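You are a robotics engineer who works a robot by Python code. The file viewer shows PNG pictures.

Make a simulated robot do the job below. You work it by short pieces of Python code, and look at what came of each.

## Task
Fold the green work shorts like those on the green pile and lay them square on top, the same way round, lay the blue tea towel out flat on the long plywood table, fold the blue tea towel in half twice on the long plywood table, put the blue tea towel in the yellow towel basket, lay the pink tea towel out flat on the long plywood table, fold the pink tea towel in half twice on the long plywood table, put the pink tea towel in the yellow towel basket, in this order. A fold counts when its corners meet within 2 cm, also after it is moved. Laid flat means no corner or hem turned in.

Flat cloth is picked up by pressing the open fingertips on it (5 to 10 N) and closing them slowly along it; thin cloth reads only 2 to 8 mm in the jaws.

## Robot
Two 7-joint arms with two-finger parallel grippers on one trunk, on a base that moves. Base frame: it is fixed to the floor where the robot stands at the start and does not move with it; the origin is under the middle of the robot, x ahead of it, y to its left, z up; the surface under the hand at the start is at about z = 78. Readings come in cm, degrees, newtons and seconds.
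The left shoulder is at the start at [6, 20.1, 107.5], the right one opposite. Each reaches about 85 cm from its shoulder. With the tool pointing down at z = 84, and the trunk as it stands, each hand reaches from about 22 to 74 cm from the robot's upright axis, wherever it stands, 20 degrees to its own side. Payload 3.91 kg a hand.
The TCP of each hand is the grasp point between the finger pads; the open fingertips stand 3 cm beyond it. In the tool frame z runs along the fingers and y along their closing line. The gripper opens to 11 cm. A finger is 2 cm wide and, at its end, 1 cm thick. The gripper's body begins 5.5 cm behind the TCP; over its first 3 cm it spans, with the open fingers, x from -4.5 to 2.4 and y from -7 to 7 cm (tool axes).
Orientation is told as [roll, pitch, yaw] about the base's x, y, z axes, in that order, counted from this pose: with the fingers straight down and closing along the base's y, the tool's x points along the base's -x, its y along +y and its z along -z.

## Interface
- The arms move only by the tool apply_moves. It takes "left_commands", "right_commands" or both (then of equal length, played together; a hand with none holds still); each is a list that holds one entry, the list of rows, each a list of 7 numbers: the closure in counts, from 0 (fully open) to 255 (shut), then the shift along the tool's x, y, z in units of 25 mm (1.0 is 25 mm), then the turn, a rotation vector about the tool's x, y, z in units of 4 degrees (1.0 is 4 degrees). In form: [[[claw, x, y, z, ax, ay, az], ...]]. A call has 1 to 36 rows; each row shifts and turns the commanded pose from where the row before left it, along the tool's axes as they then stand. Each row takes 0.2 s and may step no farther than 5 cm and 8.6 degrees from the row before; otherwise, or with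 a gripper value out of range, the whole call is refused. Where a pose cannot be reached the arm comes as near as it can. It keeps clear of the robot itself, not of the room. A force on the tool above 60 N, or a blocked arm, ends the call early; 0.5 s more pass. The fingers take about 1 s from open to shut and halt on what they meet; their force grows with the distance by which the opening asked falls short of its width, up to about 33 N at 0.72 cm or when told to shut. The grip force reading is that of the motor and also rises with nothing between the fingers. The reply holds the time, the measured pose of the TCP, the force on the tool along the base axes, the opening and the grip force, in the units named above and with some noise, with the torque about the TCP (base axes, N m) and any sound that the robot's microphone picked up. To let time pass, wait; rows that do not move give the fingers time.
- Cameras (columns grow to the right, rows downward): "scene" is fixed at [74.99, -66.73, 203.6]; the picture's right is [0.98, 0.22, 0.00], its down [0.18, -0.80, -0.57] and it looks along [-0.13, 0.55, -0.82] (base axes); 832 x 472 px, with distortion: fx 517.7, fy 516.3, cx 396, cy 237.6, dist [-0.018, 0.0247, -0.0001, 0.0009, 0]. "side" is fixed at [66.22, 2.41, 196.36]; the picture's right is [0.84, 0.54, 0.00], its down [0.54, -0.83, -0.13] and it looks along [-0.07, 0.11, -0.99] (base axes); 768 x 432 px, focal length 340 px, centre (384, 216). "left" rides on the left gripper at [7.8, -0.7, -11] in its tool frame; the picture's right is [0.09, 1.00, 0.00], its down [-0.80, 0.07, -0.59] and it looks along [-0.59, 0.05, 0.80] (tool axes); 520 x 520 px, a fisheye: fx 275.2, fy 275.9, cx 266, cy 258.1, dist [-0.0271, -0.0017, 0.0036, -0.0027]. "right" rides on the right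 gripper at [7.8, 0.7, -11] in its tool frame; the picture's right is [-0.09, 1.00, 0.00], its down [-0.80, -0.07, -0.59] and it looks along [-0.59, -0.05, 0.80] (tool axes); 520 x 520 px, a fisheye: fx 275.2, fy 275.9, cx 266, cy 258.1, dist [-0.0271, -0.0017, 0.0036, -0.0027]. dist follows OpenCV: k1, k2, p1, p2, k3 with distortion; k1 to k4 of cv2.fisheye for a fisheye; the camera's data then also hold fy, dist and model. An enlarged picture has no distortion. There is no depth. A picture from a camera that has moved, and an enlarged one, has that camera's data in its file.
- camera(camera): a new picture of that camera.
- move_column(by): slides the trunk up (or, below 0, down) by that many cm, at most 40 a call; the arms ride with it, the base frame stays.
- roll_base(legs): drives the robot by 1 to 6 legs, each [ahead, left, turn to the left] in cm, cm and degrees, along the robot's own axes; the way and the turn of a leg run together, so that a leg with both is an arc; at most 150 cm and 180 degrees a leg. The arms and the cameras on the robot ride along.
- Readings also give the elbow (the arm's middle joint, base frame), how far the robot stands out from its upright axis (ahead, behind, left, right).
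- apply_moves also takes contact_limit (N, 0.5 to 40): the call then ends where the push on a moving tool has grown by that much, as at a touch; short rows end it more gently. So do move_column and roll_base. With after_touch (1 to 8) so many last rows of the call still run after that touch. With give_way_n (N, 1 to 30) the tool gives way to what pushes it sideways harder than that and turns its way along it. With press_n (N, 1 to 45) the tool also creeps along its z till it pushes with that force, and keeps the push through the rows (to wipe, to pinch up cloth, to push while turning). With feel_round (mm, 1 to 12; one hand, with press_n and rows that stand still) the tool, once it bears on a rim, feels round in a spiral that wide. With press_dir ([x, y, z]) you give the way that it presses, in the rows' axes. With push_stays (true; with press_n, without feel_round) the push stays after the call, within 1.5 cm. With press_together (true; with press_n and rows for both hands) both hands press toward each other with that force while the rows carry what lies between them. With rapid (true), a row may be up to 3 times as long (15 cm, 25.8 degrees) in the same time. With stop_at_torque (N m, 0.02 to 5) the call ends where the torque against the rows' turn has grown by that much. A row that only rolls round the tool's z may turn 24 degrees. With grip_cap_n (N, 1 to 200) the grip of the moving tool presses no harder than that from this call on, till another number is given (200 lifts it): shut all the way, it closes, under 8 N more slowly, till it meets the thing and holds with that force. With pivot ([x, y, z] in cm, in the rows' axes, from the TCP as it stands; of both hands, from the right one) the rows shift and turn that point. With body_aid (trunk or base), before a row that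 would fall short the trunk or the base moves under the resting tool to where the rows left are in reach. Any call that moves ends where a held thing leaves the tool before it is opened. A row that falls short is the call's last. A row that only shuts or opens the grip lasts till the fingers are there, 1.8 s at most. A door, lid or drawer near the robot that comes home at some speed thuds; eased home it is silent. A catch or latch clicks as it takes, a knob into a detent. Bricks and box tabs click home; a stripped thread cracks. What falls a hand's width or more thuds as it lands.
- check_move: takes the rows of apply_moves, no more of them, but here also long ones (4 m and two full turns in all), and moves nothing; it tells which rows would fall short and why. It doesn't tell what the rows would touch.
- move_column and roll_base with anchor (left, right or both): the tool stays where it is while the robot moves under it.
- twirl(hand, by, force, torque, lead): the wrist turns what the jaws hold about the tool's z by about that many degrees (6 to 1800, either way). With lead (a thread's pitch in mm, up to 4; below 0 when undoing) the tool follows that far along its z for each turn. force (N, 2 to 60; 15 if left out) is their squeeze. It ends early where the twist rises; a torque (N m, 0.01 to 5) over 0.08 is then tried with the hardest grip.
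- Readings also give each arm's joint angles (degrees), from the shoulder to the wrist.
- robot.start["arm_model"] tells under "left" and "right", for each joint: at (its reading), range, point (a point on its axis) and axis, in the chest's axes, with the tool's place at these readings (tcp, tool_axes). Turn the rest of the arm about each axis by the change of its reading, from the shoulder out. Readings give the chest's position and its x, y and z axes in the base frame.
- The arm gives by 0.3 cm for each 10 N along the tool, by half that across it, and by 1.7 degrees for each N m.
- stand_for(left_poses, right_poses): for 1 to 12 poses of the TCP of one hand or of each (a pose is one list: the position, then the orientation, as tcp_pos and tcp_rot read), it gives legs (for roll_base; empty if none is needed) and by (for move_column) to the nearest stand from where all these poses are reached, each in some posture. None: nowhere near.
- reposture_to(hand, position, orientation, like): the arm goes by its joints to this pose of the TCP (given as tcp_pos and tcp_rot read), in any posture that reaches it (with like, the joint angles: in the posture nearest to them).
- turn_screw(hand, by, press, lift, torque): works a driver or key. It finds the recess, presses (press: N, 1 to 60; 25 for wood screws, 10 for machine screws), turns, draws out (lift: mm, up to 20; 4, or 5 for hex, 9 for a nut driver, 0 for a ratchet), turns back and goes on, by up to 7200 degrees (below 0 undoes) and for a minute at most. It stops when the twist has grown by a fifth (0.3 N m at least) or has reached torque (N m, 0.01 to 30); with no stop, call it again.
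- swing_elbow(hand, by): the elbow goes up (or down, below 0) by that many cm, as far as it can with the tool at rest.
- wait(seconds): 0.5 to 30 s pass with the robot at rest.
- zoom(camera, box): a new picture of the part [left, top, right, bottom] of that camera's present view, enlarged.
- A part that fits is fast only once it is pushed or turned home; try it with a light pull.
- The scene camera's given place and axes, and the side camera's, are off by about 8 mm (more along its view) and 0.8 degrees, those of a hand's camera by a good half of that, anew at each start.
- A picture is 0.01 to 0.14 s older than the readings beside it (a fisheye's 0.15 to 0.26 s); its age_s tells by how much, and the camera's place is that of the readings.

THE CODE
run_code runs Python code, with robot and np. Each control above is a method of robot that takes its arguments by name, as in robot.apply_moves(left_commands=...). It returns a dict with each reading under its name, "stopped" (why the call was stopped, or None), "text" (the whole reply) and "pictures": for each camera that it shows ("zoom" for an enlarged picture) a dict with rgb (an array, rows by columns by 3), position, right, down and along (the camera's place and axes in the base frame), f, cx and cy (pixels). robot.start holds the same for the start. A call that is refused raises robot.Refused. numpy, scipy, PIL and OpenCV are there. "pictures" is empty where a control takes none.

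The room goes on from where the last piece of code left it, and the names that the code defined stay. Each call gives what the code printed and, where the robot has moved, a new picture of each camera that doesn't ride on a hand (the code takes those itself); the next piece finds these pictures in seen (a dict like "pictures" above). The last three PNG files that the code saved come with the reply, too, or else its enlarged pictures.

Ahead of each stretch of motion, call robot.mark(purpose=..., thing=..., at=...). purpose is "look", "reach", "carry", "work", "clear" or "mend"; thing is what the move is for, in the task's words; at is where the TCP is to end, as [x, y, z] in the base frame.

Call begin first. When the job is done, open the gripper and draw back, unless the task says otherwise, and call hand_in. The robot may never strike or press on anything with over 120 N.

Request:
begin()

```text
The code runs in /workdir/runs/start0.
t: 0.0
left_tcp_pos: [42.13, 28.69, 105.79]
left_tcp_rot: [0.0, 0.0, 0.0]
left_wrist_force: [0.0, 0.0, 0.0]
left_moment: [0.0, 0.0, 0.0]
left_grip_width: 11.0
left_finger_force: 0.0
left_joint angles: [1.6, 12.5, -1.0, 100.8, -21.6, 67.2, 6.0]
left_elbow: [13.3, 31.6, 138.5]
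right_tcp_pos: [36.26, -10.22, 105.81]
right_tcp_rot: [0.0, 0.1, 0.0]
right_wrist_force: [0.0, 0.0, 0.0]
right_moment: [0.0, 0.0, 0.0]
right_grip_width: 11.0
right_finger_force: 0.1
right_joint angles: [-24.7, 15.0, 3.3, 111.0, -20.4, 65.2, 38.4]
right_elbow: [13.9, -27.9, 139.5]
trunk travel left (down, up): [-51.9, 7.1]
robot x, y, heading: [-0.0, -0.09, 0.1]
stands out: [47.0, 29.0, 38.0, 35.0]
chest position: [0.16, 0.04, 107.51]
chest axes: [[1.0, 0.0, -0.0014], [0.0, 1.0, -0.0004], [0.0014, 0.0004, 1.0]]
at 0 s; pictures: scene, side
```

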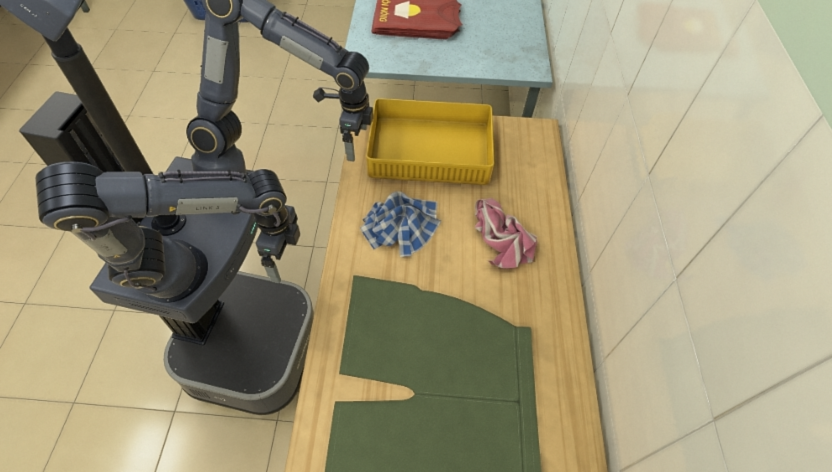

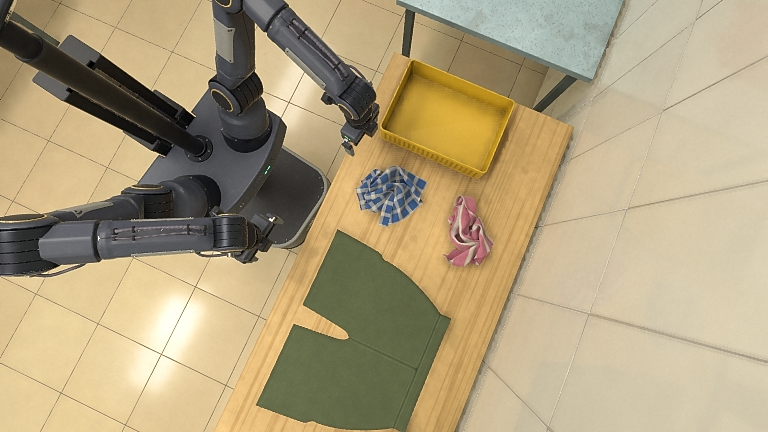

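```python
import numpy as np, cv2
from PIL import Image
print(robot.start.keys())
for k,v in robot.start.items():
    if k not in('pictures','text'): print(k, v)
for k,v in robot.start['pictures'].items():
    print(k, {a:b for a,b in v.items() if a!='rgb'})
L=robot.camera(camera='left'); R=robot.camera(camera='right')
for n,r in (('left',L),('right',R)):
    p=r['pictures'][n]
    print({a:b for a,b in p.items() if a!='rgb'})
    Image.fromarray(p['rgb']).resize((1040,1040),Image.LANCZOS).save(n+'.png')
print([m for m in dir(robot) if not m.startswith('_')])
```

```text
dict_keys(['stopped', 'text', 't', 'left_tcp_pos', 'left_tcp_rot', 'left_wrist_force', 'left_moment', 'left_grip_width', 'left_finger_force', 'left_joint angles', 'left_elbow', 'right_tcp_pos', 'right_tcp_rot', 'right_wrist_force', 'right_moment', 'right_grip_width', 'right_finger_force', 'right_joint angles', 'right_elbow', 'trunk travel left (down, up)', 'robot x, y, heading', 'stands out', 'chest position', 'chest axes', 'pictures', 'arm_model'])
stopped None
t 0.0
left_tcp_pos [42.13, 28.69, 105.79]
left_tcp_rot [0.0, 0.0, 0.0]
left_wrist_force [0.0, 0.0, 0.0]
left_moment [0.0, 0.0, 0.0]
left_grip_width 11.0
left_finger_force 0.0
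left_joint angles [1.6, 12.5, -1.0, 100.8, -21.6, 67.2, 6.0]
left_elbow [13.3, 31.6, 138.5]
right_tcp_pos [36.26, -10.22, 105.81]
right_tcp_rot [0.0, 0.1, 0.0]
right_wrist_force [0.0, 0.0, 0.0]
right_moment [0.0, 0.0, 0.0]
right_grip_width 11.0
right_finger_force 0.1
right_joint angles [-24.7, 15.0, 3.3, 111.0, -20.4, 65.2, 38.4]
right_elbow [13.9, -27.9, 139.5]
trunk travel left (down, up) [-51.9, 7.1]
robot x, y, heading [-0.0, -0.09, 0.1]
stands out [47.0, 29.0, 38.0, 35.0]
chest position [0.16, 0.04, 107.51]
chest axes [[1.0, 0.0, -0.0014], [0.0, 1.0, -0.0004], [0.0014, 0.0004, 1.0]]
arm_model {'left': {'at': [1.59, 12.54, -1.0, 100.81, -21.56, 67.17, 5.99], 'range': [[-129.0, 129.0], [-84.0, 118.0], [-147.0, 147.0], [2.0, 152.0], [-164.0, 164.0], [-115.0, 115.0], [-172.0, 172.0]], 'point': [[5.87, 14.59, -15.08], [5.84, 20.1, 0.04], [8.03, 23.55, 9.32], [13.14, 31.59, 30.98], [22.3, 30.64, 27.13], [41.77, 28.61, 18.94], [41.78, 28.61, 11.94]], 'axis': [[-0.0014, 0.3426, 0.9395], [-0.0273, 0.9391, -0.3425], [-0.2157, -0.3401, -0.9153], [-0.0443, 0.9398, -0.3387], [-0.9177, 0.0957, 0.3857], [0.1039, 0.9946, 0.0004], [-0.0026, -0.0001, 1.0]], 'slides': [False, False, False, False, False, False, False], 'tcp': [41.82, 28.61, -1.56], 'tool_axes': [[-1.0, -0.0004, -0.0026], [-0.0004, 1.0, 0.0002], [0.0026, 0.0001, -1.0]]}, 'right': {'at': [-24.74, 14.98, 3.33, 111.04, -20.4, 65.17, 38.44], 'range': [[-129.0, 129.0], [-84.0, 118.0], [-147.0, 147.0], [2.0, 152.0], [-164.0, 164.0], [-115.0, 115.0], [-172.0, 172.0]], 'point': [[5.87, -14.66, -15.09], [5.84, -20.18, 0.02], [8.21, -22.51, 9.6], [13.73, -27.95, 31.96], [20.83, -22.31, 27.78], [35.92, -10.32, 18.91], [35.93, -10.31, 11.91]], 'axis': [[0.0014, 0.3433, -0.9393], [-0.4189, 0.8531, 0.3111], [0.2334, -0.23, 0.9448], [-0.4692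, 0.8244, 0.3166], [0.7112, 0.5652, -0.4181], [-0.6222, 0.7828, 0.0], [0.0015, 0.0012, -1.0]], 'slides': [False, False, False, False, False, False, False], 'tcp': [35.95, -10.29, -1.59], 'tool_axes': [[-1.0, -0.0007, -0.0015], [-0.0007, 1.0, 0.0012], [0.0015, 0.0012, -1.0]]}}
scene {'position': array([ 74.99, -66.73, 203.6 ]), 'right': array([0.9753, 0.2208, 0.    ]), 'down': array([ 0.1816, -0.8021, -0.5689]), 'along': array([-0.1256,  0.5549, -0.8224]), 'f': 517.7, 'cx': 396.0, 'cy': 237.6, 'fy': 516.3, 'dist': array([-0.018 ,  0.0247, -0.0001,  0.0009,  0.    ]), 'model': 'radial', 'age_s': 0.043}
right {'position': array([ 28.55,  -9.45, 116.83]), 'right': array([ 8.680e-02,  9.962e-01, -8.000e-04]), 'down': array([ 0.8018, -0.0693,  0.5937]), 'along': array([ 0.5913, -0.0522, -0.8048]), 'f': 275.2, 'cx': 266.0, 'cy': 258.1, 'fy': 275.9, 'dist': array([-0.0271, -0.0017,  0.0036, -0.0027]), 'model': 'fisheye', 'age_s': 0.182}
left {'position': array([ 34.43,  27.89, 116.8 ]), 'right': array([-0.0887,  0.9961, -0.0018]), 'down': array([0.8012, 0.0724, 0.5941]), 'along': array([ 0.5919,  0.0514, -0.8043]), 'f': 275.2, 'cx': 266.0, 'cy': 258.1, 'fy': 275.9, 'dist': array([-0.0271, -0.0017,  0.0036, -0.0027]), 'model': 'fisheye', 'age_s': 0.154}
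side {'position': array([ 66.22,   2.41, 196.36]), 'right': array([0.8393, 0.5437, 0.    ]), 'down': array([ 0.5391, -0.8321, -0.13  ]), 'along': array([-0.0707,  0.1091, -0.9915]), 'f': 339.5, 'cx': 384.0, 'cy': 216.0, 'age_s': 0.048}
{'position': array([ 34.43,  27.89, 116.8 ]), 'right': array([-0.0887,  0.9961, -0.0018]), 'down': array([0.8012, 0.0724, 0.5941]), 'along': array([ 0.5919,  0.0514, -0.8043]), 'f': 275.2, 'cx': 266.0, 'cy': 258.1, 'fy': 275.9, 'dist': array([-0.0271, -0.0017,  0.0036, -0.0027]), 'model': 'fisheye', 'age_s': 0.154}
{'position': array([ 28.55,  -9.45, 116.83]), 'right': array([ 8.680e-02,  9.962e-01, -8.000e-04]), 'down': array([ 0.8018, -0.0693,  0.5937]), 'along': array([ 0.5913, -0.0522, -0.8048]), 'f': 275.2, 'cx': 266.0, 'cy': 258.1, 'fy': 275.9, 'dist': array([-0.0271, -0.0017,  0.0036, -0.0027]), 'model': 'fisheye', 'age_s': 0.182}
['Refused', 'start']
at 0 s; pictures: left.png, right.png
```

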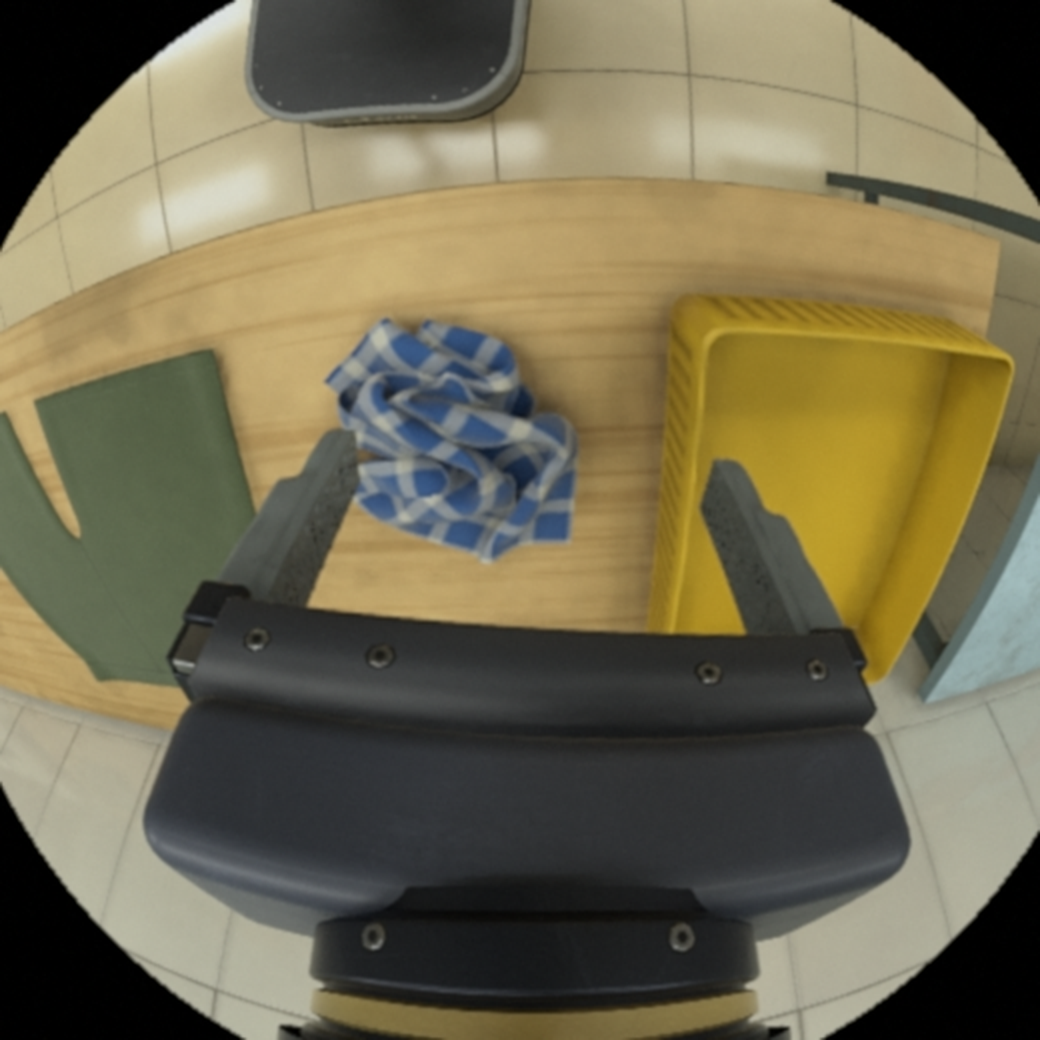

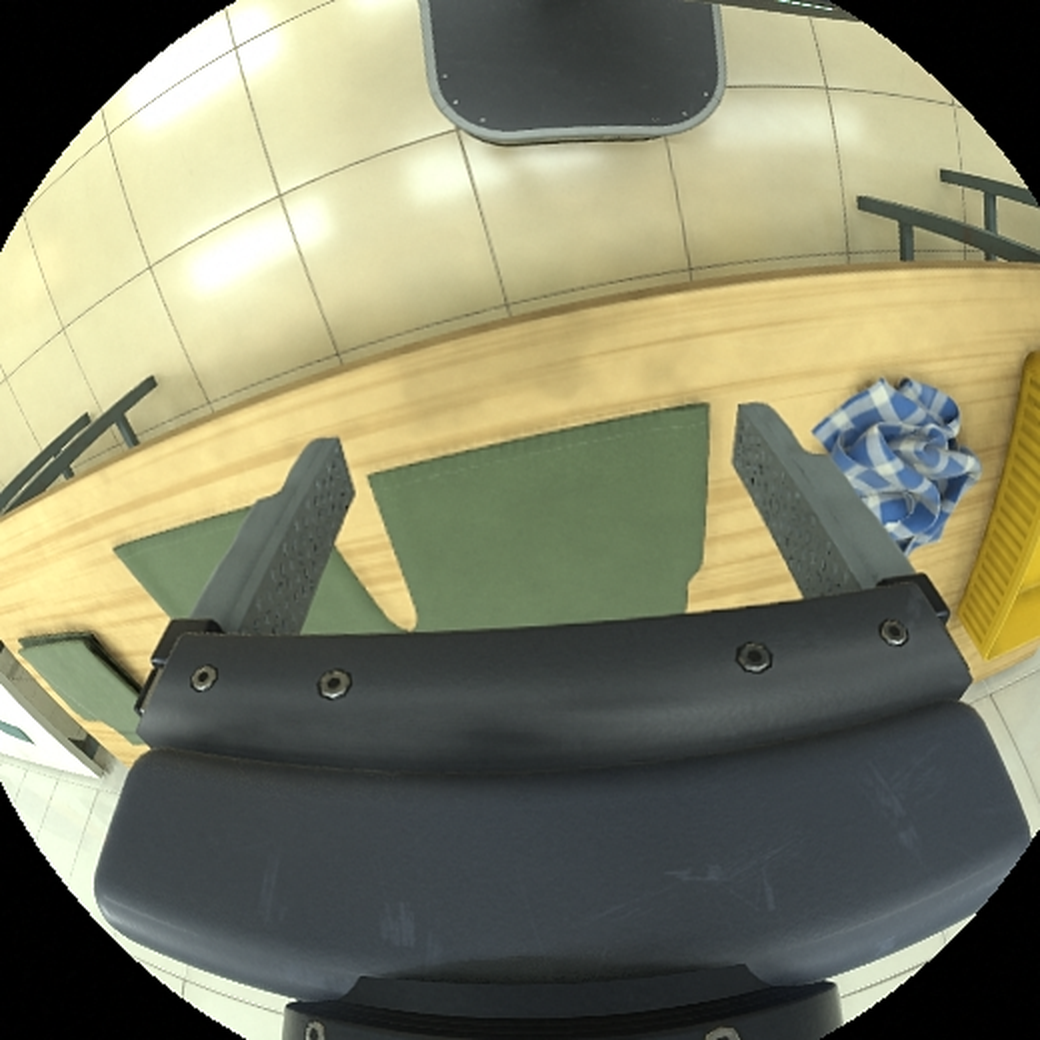

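```python
from scipy.spatial.transform import Rotation as Rot
def proj(p,P):
    P=np.asarray(P,float); d=P-p['position']
    x=d@p['right']; y=d@p['down']; z=d@p['along']
    f=p['f']; fy=p.get('fy',f); m=p.get('model')
    if m=='fisheye':
        r=np.hypot(x,y)+1e-9; th=np.arctan2(r,z); k=p['dist']
        td=th*(1+k[0]*th**2+k[1]*th**4+k[2]*th**6+k[3]*th**8)
        u=f*td*x/r+p['cx']; v=fy*td*y/r+p['cy']
        bad=th>1.35
    else:
        zz=np.where(z>1e-3,z,1e-3); a=x/zz; b=y/zz; bad=z<=1e-3
        if m=='radial':
            k1,k2,p1,p2,k3=p['dist']; r2=a*a+b*b; s=1+k1*r2+k2*r2**2+k3*r2**3
            a,b=a*s+2*p1*a*b+p2*(r2+2*a*a), b*s+p1*(r2+2*b*b)+2*p2*a*b
        u=f*a+p['cx']; v=fy*b+p['cy']
    u=np.where(bad,-1e4,u); v=np.where(bad,-1e4,v)
    return np.stack([u,v],-1)
def ray(p,uv):
    u,v=uv; f=p['f']; fy=p.get('fy',f); m=p.get('model')
    a=(u-p['cx'])/f; b=(v-p['cy'])/fy
    if m=='fisheye':
        td=np.hypot(a,b)+1e-12; th=td; k=p['dist']
        for _ in range(30): th=td/(1+k[0]*th**2+k[1]*th**4+k[2]*th**6+k[3]*th**8)
        d=np.array([np.sin(th)*a/td,np.sin(th)*b/td,np.cos(th)])
    elif m=='radial':
        K=np.array([[f,0,p['cx']],[0,fy,p['cy']],[0,0,1]])
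        q=cv2.undistortPoints(np.array([[[u,v]]],float),K,np.array(p['dist']))[0,0]; d=np.array([q[0],q[1],1])
    else: d=np.array([a,b,1])
    w=d[0]*p['right']+d[1]*p['down']+d[2]*p['along']; return w/np.linalg.norm(w)
def hit(p,uv,z=78):
    w=ray(p,uv); return p['position']+w*(z-p['position'][2])/w[2]
# top view: picture up = +x, picture right = -y
def ortho(p,x0,x1,y0,y1,z=78,s=10,grid=10,raw=False):
    xs=x1-(np.arange(int((x1-x0)*s))+.5)/s; ys=y1-(np.arange(int((y1-y0)*s))+.5)/s
    X,Y=np.meshgrid(xs,ys,indexing='ij'); P=np.stack([X,Y,np.full_like(X,z)],-1)
    uv=proj(p,P).astype(np.float32)
    im=cv2.remap(np.ascontiguousarray(p['rgb']),uv[...,0],uv[...,1],cv2.INTER_CUBIC)
    if raw: return im
    return drawgrid(im,x0,x1,y0,y1,s,grid)
def drawgrid(im,x0,x1,y0,y1,s,grid):
    ov=im.copy()
    for x in range(int(np.ceil(x0/grid)*grid),int(x1)+1,grid):
        r=int((x1-x)*s); cv2.line(ov,(0,r),(im.shape[1],r),(255,255,255),1)
    for y in range(int(np.ceil(y0/grid)*grid),int(y1)+1,grid):
        c=int((y1-y)*s); cv2.line(ov,(c,0),(c,im.shape[0]),(255,255,255),1)
    im=cv2.addWeighted(ov,.3,im,.7,0)
    for x in range(int(np.ceil(x0/grid)*grid),int(x1)+1,grid):
        r=int((x1-x)*s); cv2.putText(im,str(x),(2,r-2),0,.45,(255,0,0),1,cv2.LINE_AA)
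    for y in range(int(np.ceil(y0/grid)*grid),int(y1)+1,grid):
        c=int((y1-y)*s); cv2.putText(im,str(y),(c+2,12),0,.45,(255,0,0),1,cv2.LINE_AA)
    return im
def save(im,n): Image.fromarray(im).save(n if n.endswith('.png') else n+'.png')
def cam(n): return robot.camera(camera=n)['pictures'][n]
def zoom(n,box): return robot.zoom(camera=n,box=[int(b) for b in box])['pictures']['zoom']
S0=robot.start['pictures']
pr=R['pictures']['right']; pl=L['pictures']['left']
save(ortho(S0['side'],20,120,-80,80,s=7),'o1')
save(ortho(S0['scene'],20,120,-80,80,s=7),'o2')
save(ortho(pr,20,120,-140,40,s=7),'o3')
```

```text
at 0 s; pictures: o1.png, o2.png, o3.png
```

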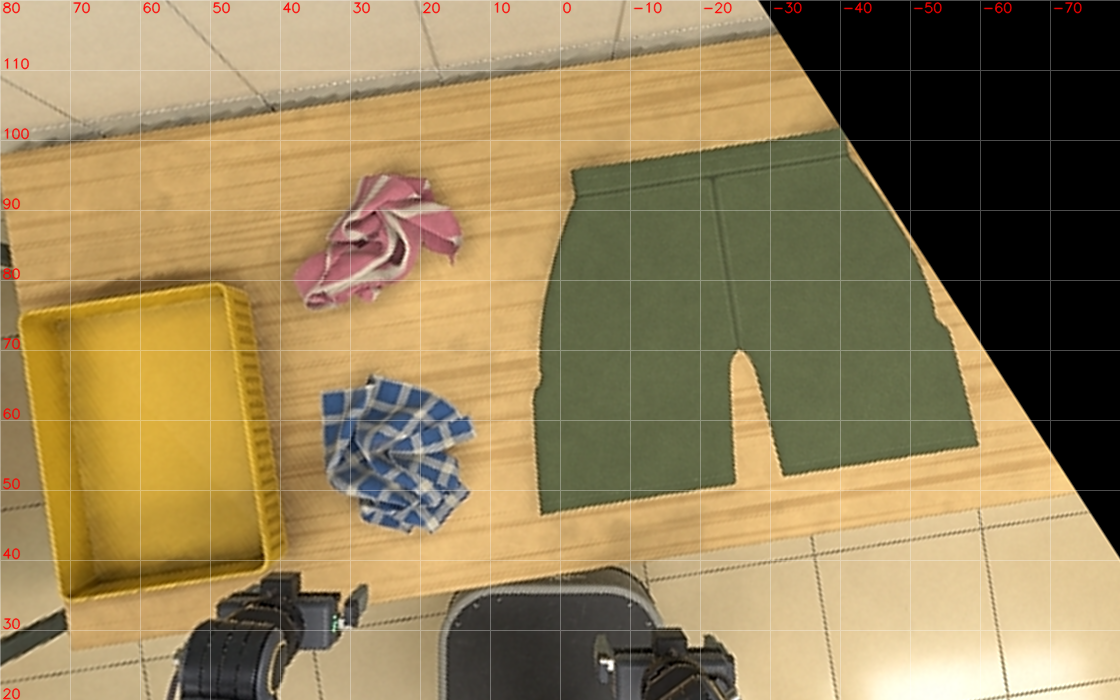

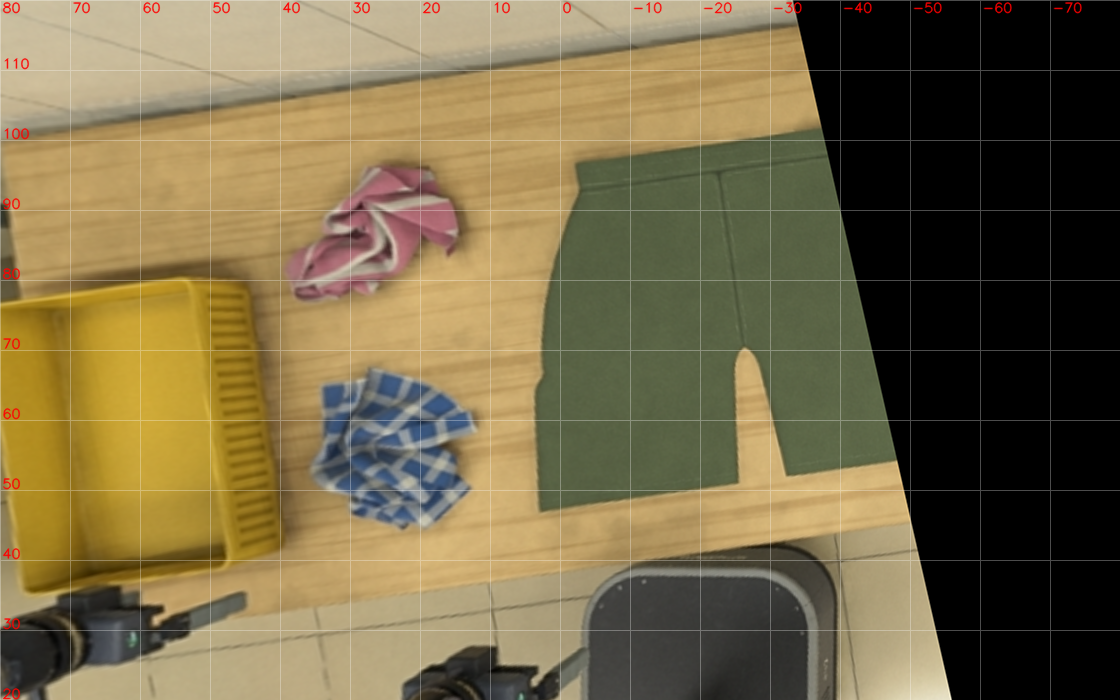

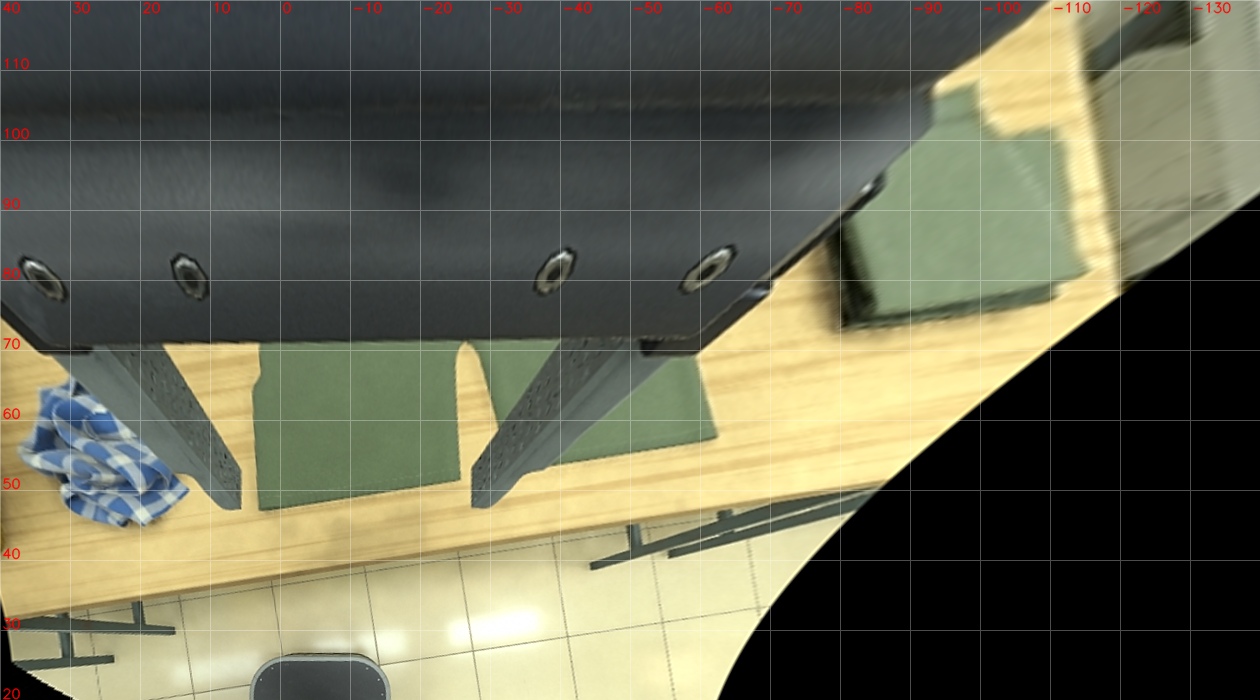

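```python
z1=zoom('right',[0,295,90,385]); print({a:b for a,b in z1.items() if a!='rgb'}, z1['rgb'].shape)
save(z1['rgb'],'z1')
save(ortho(z1,60,125,-125,-65,z=81,s=14),'o1')
z2=zoom('side',[240,215,470,432]); save(z2['rgb'],'z2'); print(z2['rgb'].shape)
```

```text
{'position': array([ 28.55,  -9.45, 116.83]), 'right': array([ 8.680e-02,  9.962e-01, -8.000e-04]), 'down': array([ 0.8018, -0.0693,  0.5937]), 'along': array([ 0.5913, -0.0522, -0.8048]), 'f': 492.5, 'cx': 894.9, 'cy': 7.5, 'age_s': 0.182} (520, 520, 3)
(432, 768, 3)
at 0 s; pictures: z1.png, o1.png, z2.png
```

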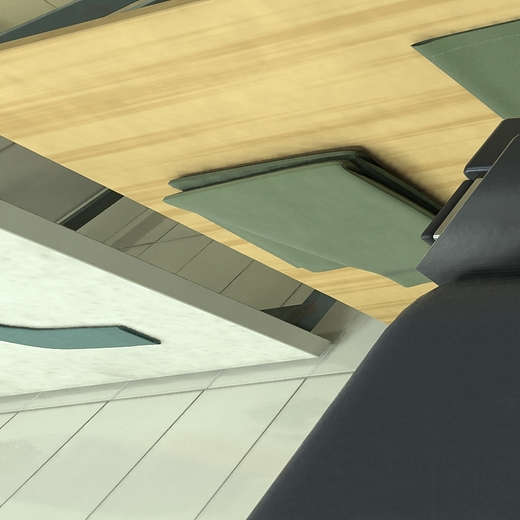

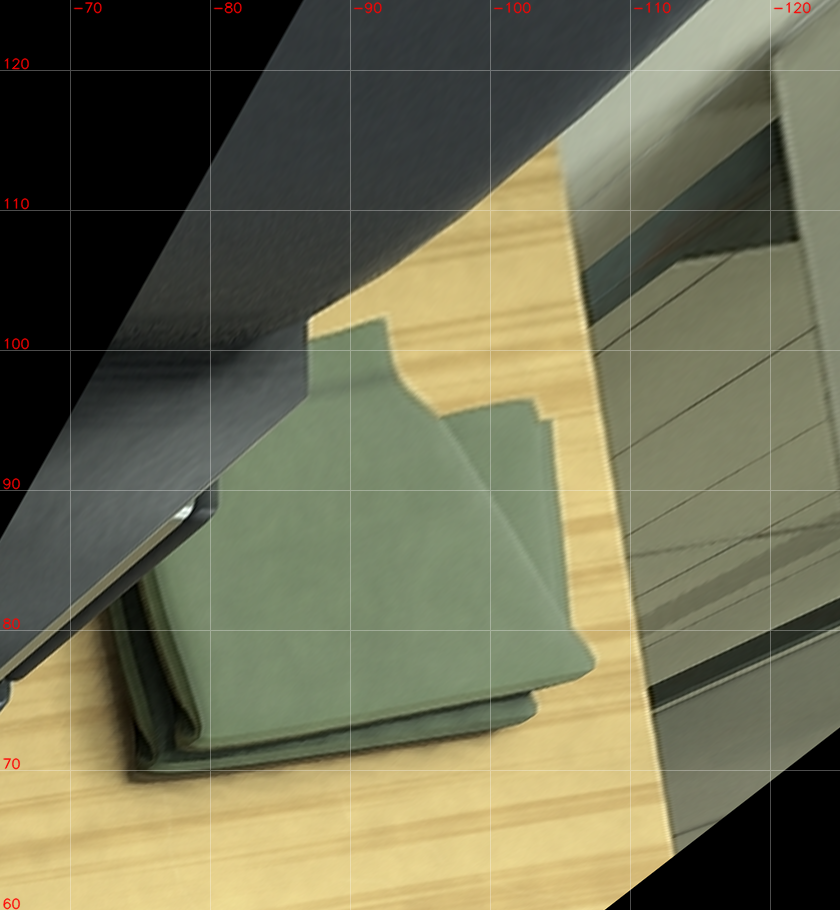

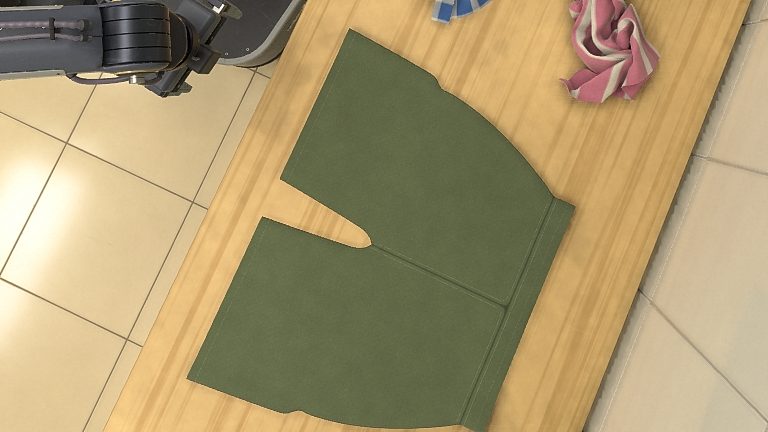

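```python
za=zoom('right',[5,308,80,383]); save(cv2.resize(np.rot90(za['rgb'],2).copy(),None,fx=2,fy=2,interpolation=cv2.INTER_CUBIC),'z1')
zb=zoom('right',[32,308,77,353]); save(cv2.resize(np.rot90(zb['rgb'],2).copy(),None,fx=2,fy=2,interpolation=cv2.INTER_CUBIC),'z2')
zc=zoom('scene',[0,0,400,440]); save(zc['rgb'],'z3')
```

```text
at 0 s; pictures: z1.png, z2.png, z3.png
```

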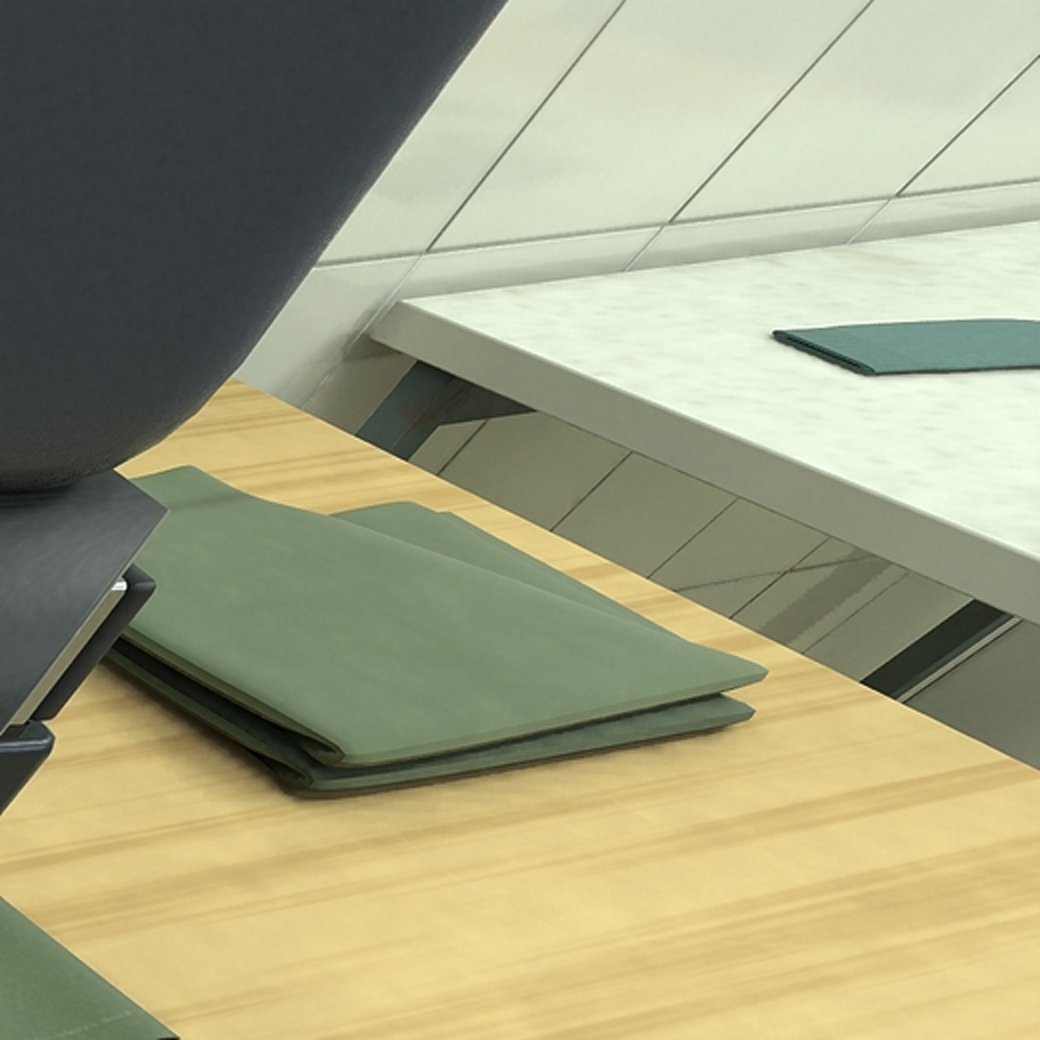

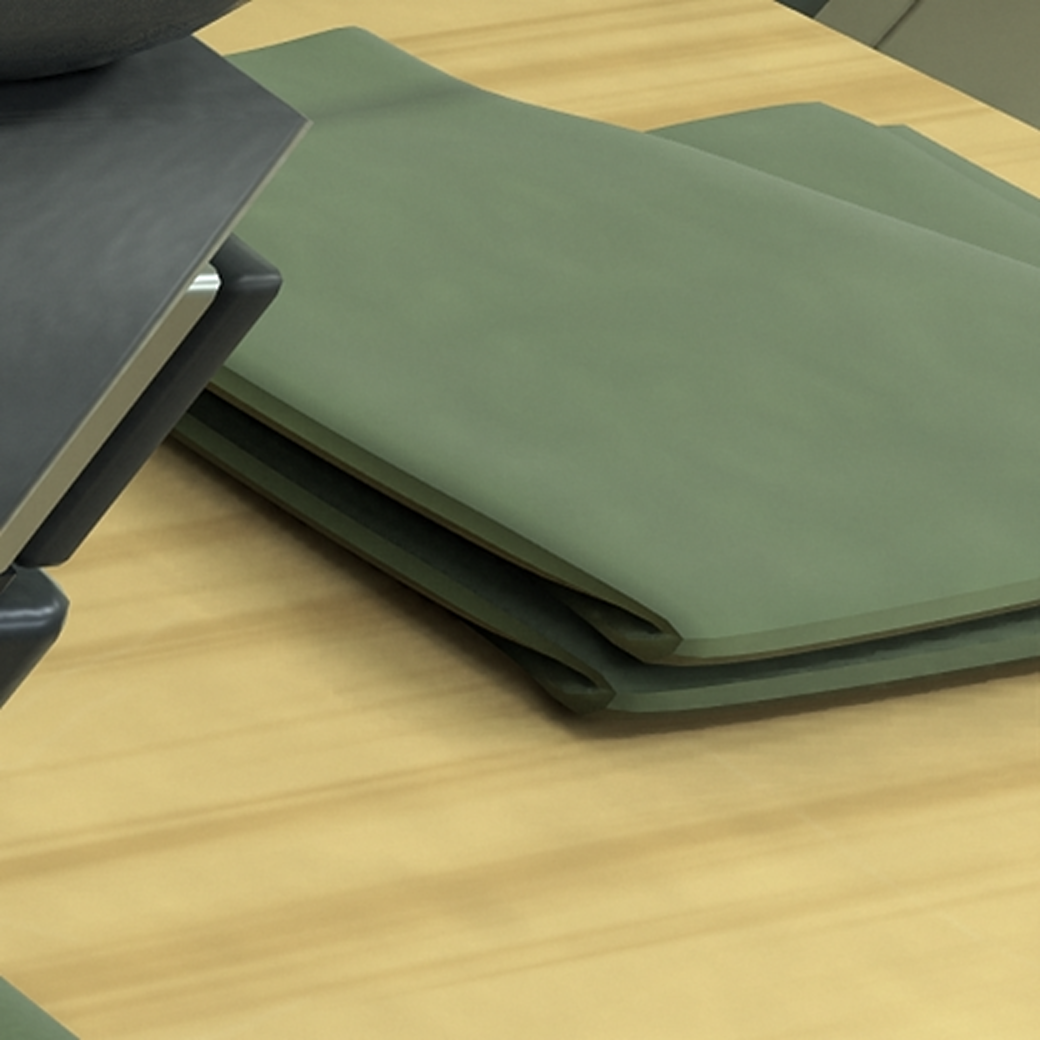

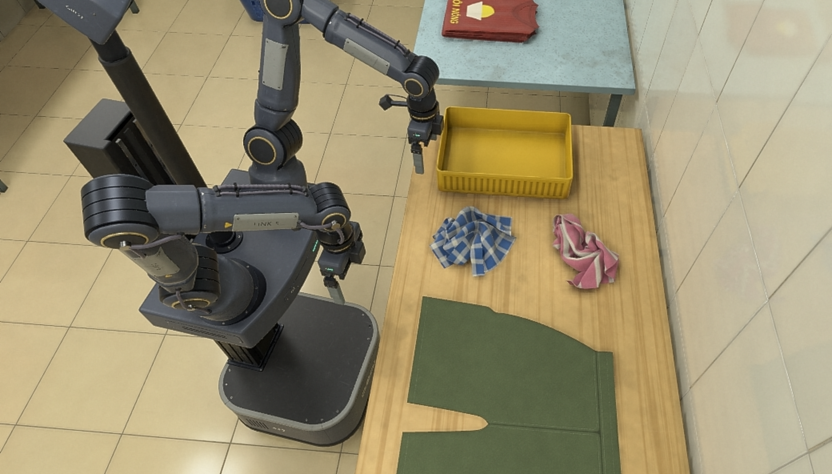

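```python
def tri(obs):
    A=np.zeros((3,3)); b=np.zeros(3)
    for p,uv in obs:
        w=ray(p,uv); M=np.eye(3)-np.outer(w,w); A+=M; b+=M@p['position']
    X=np.linalg.solve(A,b); return X,[round(float(np.linalg.norm(np.cross(X-p['position'],ray(p,uv)))),2) for p,uv in obs]
print(tri([(S0['side'],(268,170)),(S0['scene'],(244,247))]))
for uv in [(286,122),(283,140),(268,180),(248,205)]: print(hit(S0['side'],uv,90))
for uv in [(264,197),(249,248),(225,285),(190,322),(186,330)]: print(hit(S0['scene'],uv,90),hit(S0['scene'],uv,82))
# table edge
e=[hit(S0['side'],uv) for uv in [(393,55),(300,255),(216,431)]]; print(e)
za=zoom('scene',[70,150,330,420]); save(za['rgb'],'z1')
zb=zoom('right',[0,150,130,280]); save(np.rot90(zb['rgb'],2).copy(),'z2')
zc=zoom('right',[390,50,520,180]); save(np.rot90(zc['rgb'],2).copy(),'z3')
```

```text
(array([11.95123221,  6.89824423, 74.49983922]), [0.37, 0.37])
[14.76712652 22.72966112 90.        ]
[17.4748073  17.17753241 90.        ]
[21.11409075  3.66794011 90.        ]
[20.5015982 -6.3957811 90.       ]
[18.15457124 15.32466056 90.        ] [14.15207626 21.10315778 82.        ]
[20.57378017 -1.90082653 90.        ] [16.74165202  2.66460823 82.        ]
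[ 18.90016608 -13.75268814  90.        ] [ 14.95017778 -10.02189153  82.        ]
[ 14.78194484 -25.15189725  90.        ] [ 10.54194096 -22.22386184  82.        ]
[ 14.77016845 -27.2962539   90.        ] [ 10.52933524 -24.51922953  82.        ]
[array([27.51054345, 68.3607866 , 78.        ]), array([ 40.76676789, -11.82130703,  78.        ]), array([ 50.27958791, -73.30226201,  78.        ])]
at 0 s; pictures: z1.png, z2.png, z3.png
```

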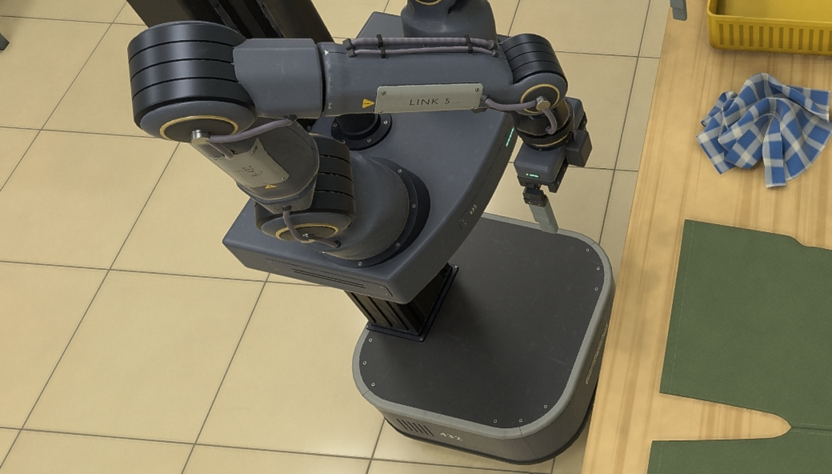

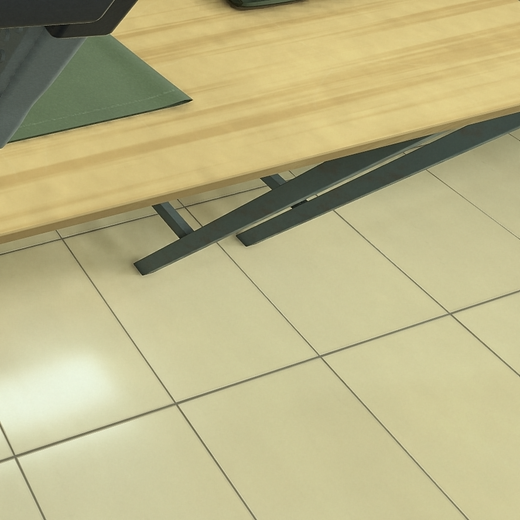

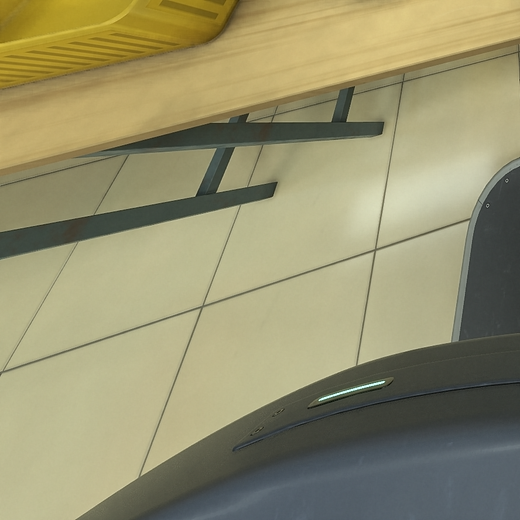

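```python
r180=lambda u,v:(519-u,519-v)
print(tri([(S0['side'],(268,170)),(S0['scene'],(244,247)),(zc,r180(350,392))]))
print(tri([(S0['side'],(268,170)),(zc,r180(350,392))]))
print(tri([(za,(511,138)),(zc,r180(350,392))]))
TH=np.radians(8.9); U=np.array([np.cos(TH),np.sin(TH),0]); V=np.array([-np.sin(TH),np.cos(TH),0])
def uv_(P): P=np.asarray(P); return np.round([P@U,P@V,P[2]],1)
for p,uv in [(zb,r180(140,270)),(zb,r180(242,241)),(zc,r180(382,128)),(zc,r180(275,190))]: print(uv_(hit(p,uv,0)))
print([uv_(a) for a in e])
```

```text
(array([14.69785378,  6.74832906, 80.51191024]), [0.29, 2.92, 2.95])
(array([17.49212434,  6.50408001, 86.91273756]), [0.32, 0.32])
(array([14.63345971, 10.35917573, 80.11680055]), [0.12, 0.12])
[  41.5 -122.7    0. ]
[  41.6 -156.6    0. ]
[42.2 58.5  0. ]
[34.  85.9  0. ]
[array([37.8, 63.3, 78. ]), array([ 38.4, -18. ,  78. ]), array([ 38.3, -80.2,  78. ])]
at 0 s; pictures: none, as the robot has not moved
```

```python
za=zoom('scene',[80,180,300,340]); save(za['rgb'],'z1')
zs=zoom('side',[140,90,340,260]); save(zs['rgb'],'z2')
zr=zoom('right',[330,0,480,100]); save(zr['rgb'],'z3')
```

```text
at 0 s; pictures: z1.png, z2.png, z3.png
```

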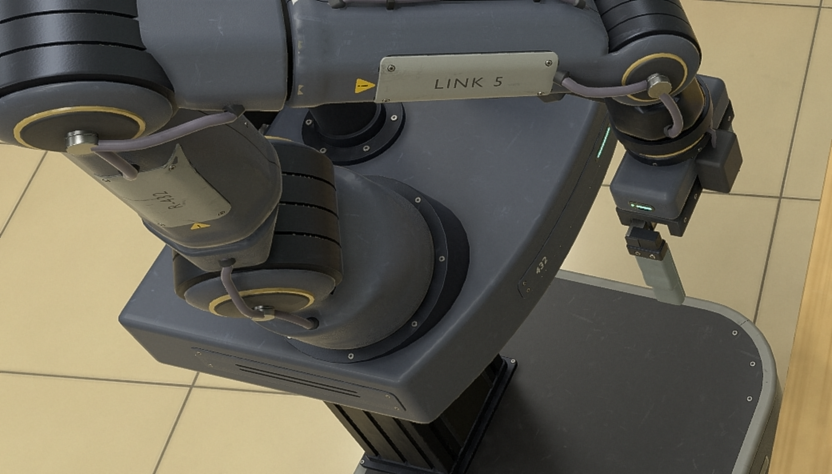

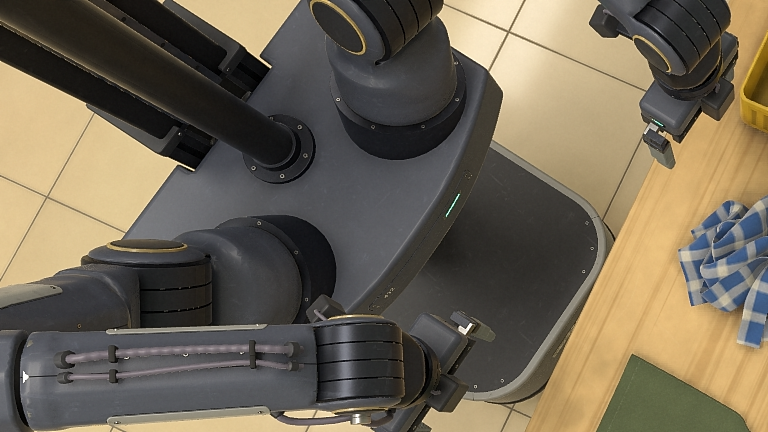

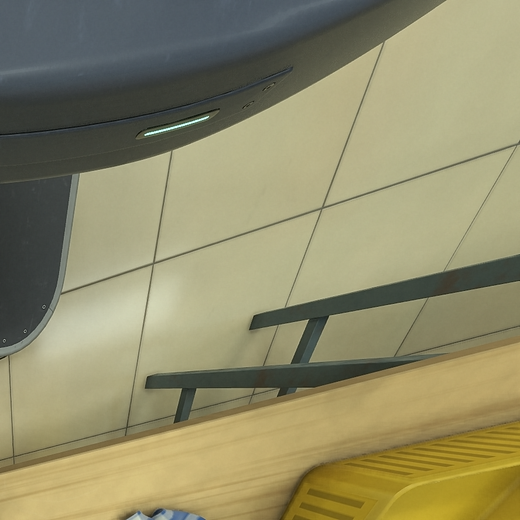

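```python
print('led',tri([(za,(603,143)),(zs,(453,206))]), tri([(za,(603,143)),(zs,(453,206)),(zr,(177,126))]),tri([(zs,(453,206)),(zr,(177,126))]))
print('432',tri([(za,(541,266)),(zs,(390,293))]))
print('mast screw',tri([(za,(367,148)),(zs,(310,148))]))
for z in (74,78,82,86):
    print(z,[np.round(hit(za,q,z),1) for q in [(408,388),(422,423),(120,318),(160,362)]], np.round(hit(zs,(490,72),z),1),np.round(hit(zs,(502,95),z),1))
```

```text
led (array([17.99500489,  6.00451803, 87.37749487]), [0.03, 0.03]) (array([17.83943167,  6.07045766, 87.48991753]), [0.18, 0.23, 0.4]) (array([17.88769524,  6.03124932, 87.81104124]), [0.31, 0.31])
432 (array([17.60013171, -7.73040949, 87.0257509 ]), [0.14, 0.14])
mast screw (array([-4.71191754,  2.13602511, 84.44692969]), [0.57, 0.57])
74 [array([  4.1, -16.4,  74. ]), array([  7. , -19.5,  74. ]), array([-26.5, -15.6,  74. ]), array([-20.2, -19.1,  74. ])] [ 4.8 26.1 74. ] [ 8.4 24.1 74. ]
78 [array([  6.3, -18. ,  78. ]), array([  9.1, -20.9,  78. ]), array([-23.4, -17.2,  78. ]), array([-17.2, -20.6,  78. ])] [ 6.9 25.3 78. ] [10.3 23.4 78. ]
82 [array([  8.5, -19.5,  82. ]), array([ 11.2, -22.4,  82. ]), array([-20.2, -18.8,  82. ]), array([-14.3, -22. ,  82. ])] [ 8.9 24.5 82. ] [12.2 22.7 82. ]
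86 [array([ 10.7, -21.1,  86. ]), array([ 13.3, -23.8,  86. ]), array([-17.1, -20.4,  86. ]), array([-11.3, -23.5,  86. ])] [10.9 23.8 86. ] [14.1 22.  86. ]
at 0 s; pictures: none, as the robot has not moved
```

```python
zt=zoom('left',[155,150,295,290]); save(cv2.resize(np.rot90(zt['rgb'],2).copy(),None,fx=2,fy=2,interpolation=cv2.INTER_CUBIC),'z1')
zu=zoom('side',[350,155,500,275]); save(cv2.resize(zu['rgb'],None,fx=1.6,fy=1.6,interpolation=cv2.INTER_CUBIC),'z2')
zv=zoom('scene',[355,180,545,280]); save(cv2.resize(zv['rgb'],None,fx=1.6,fy=1.6,interpolation=cv2.INTER_CUBIC),'z3')
```

```text
at 0 s; pictures: z1.png, z2.png, z3.png
```

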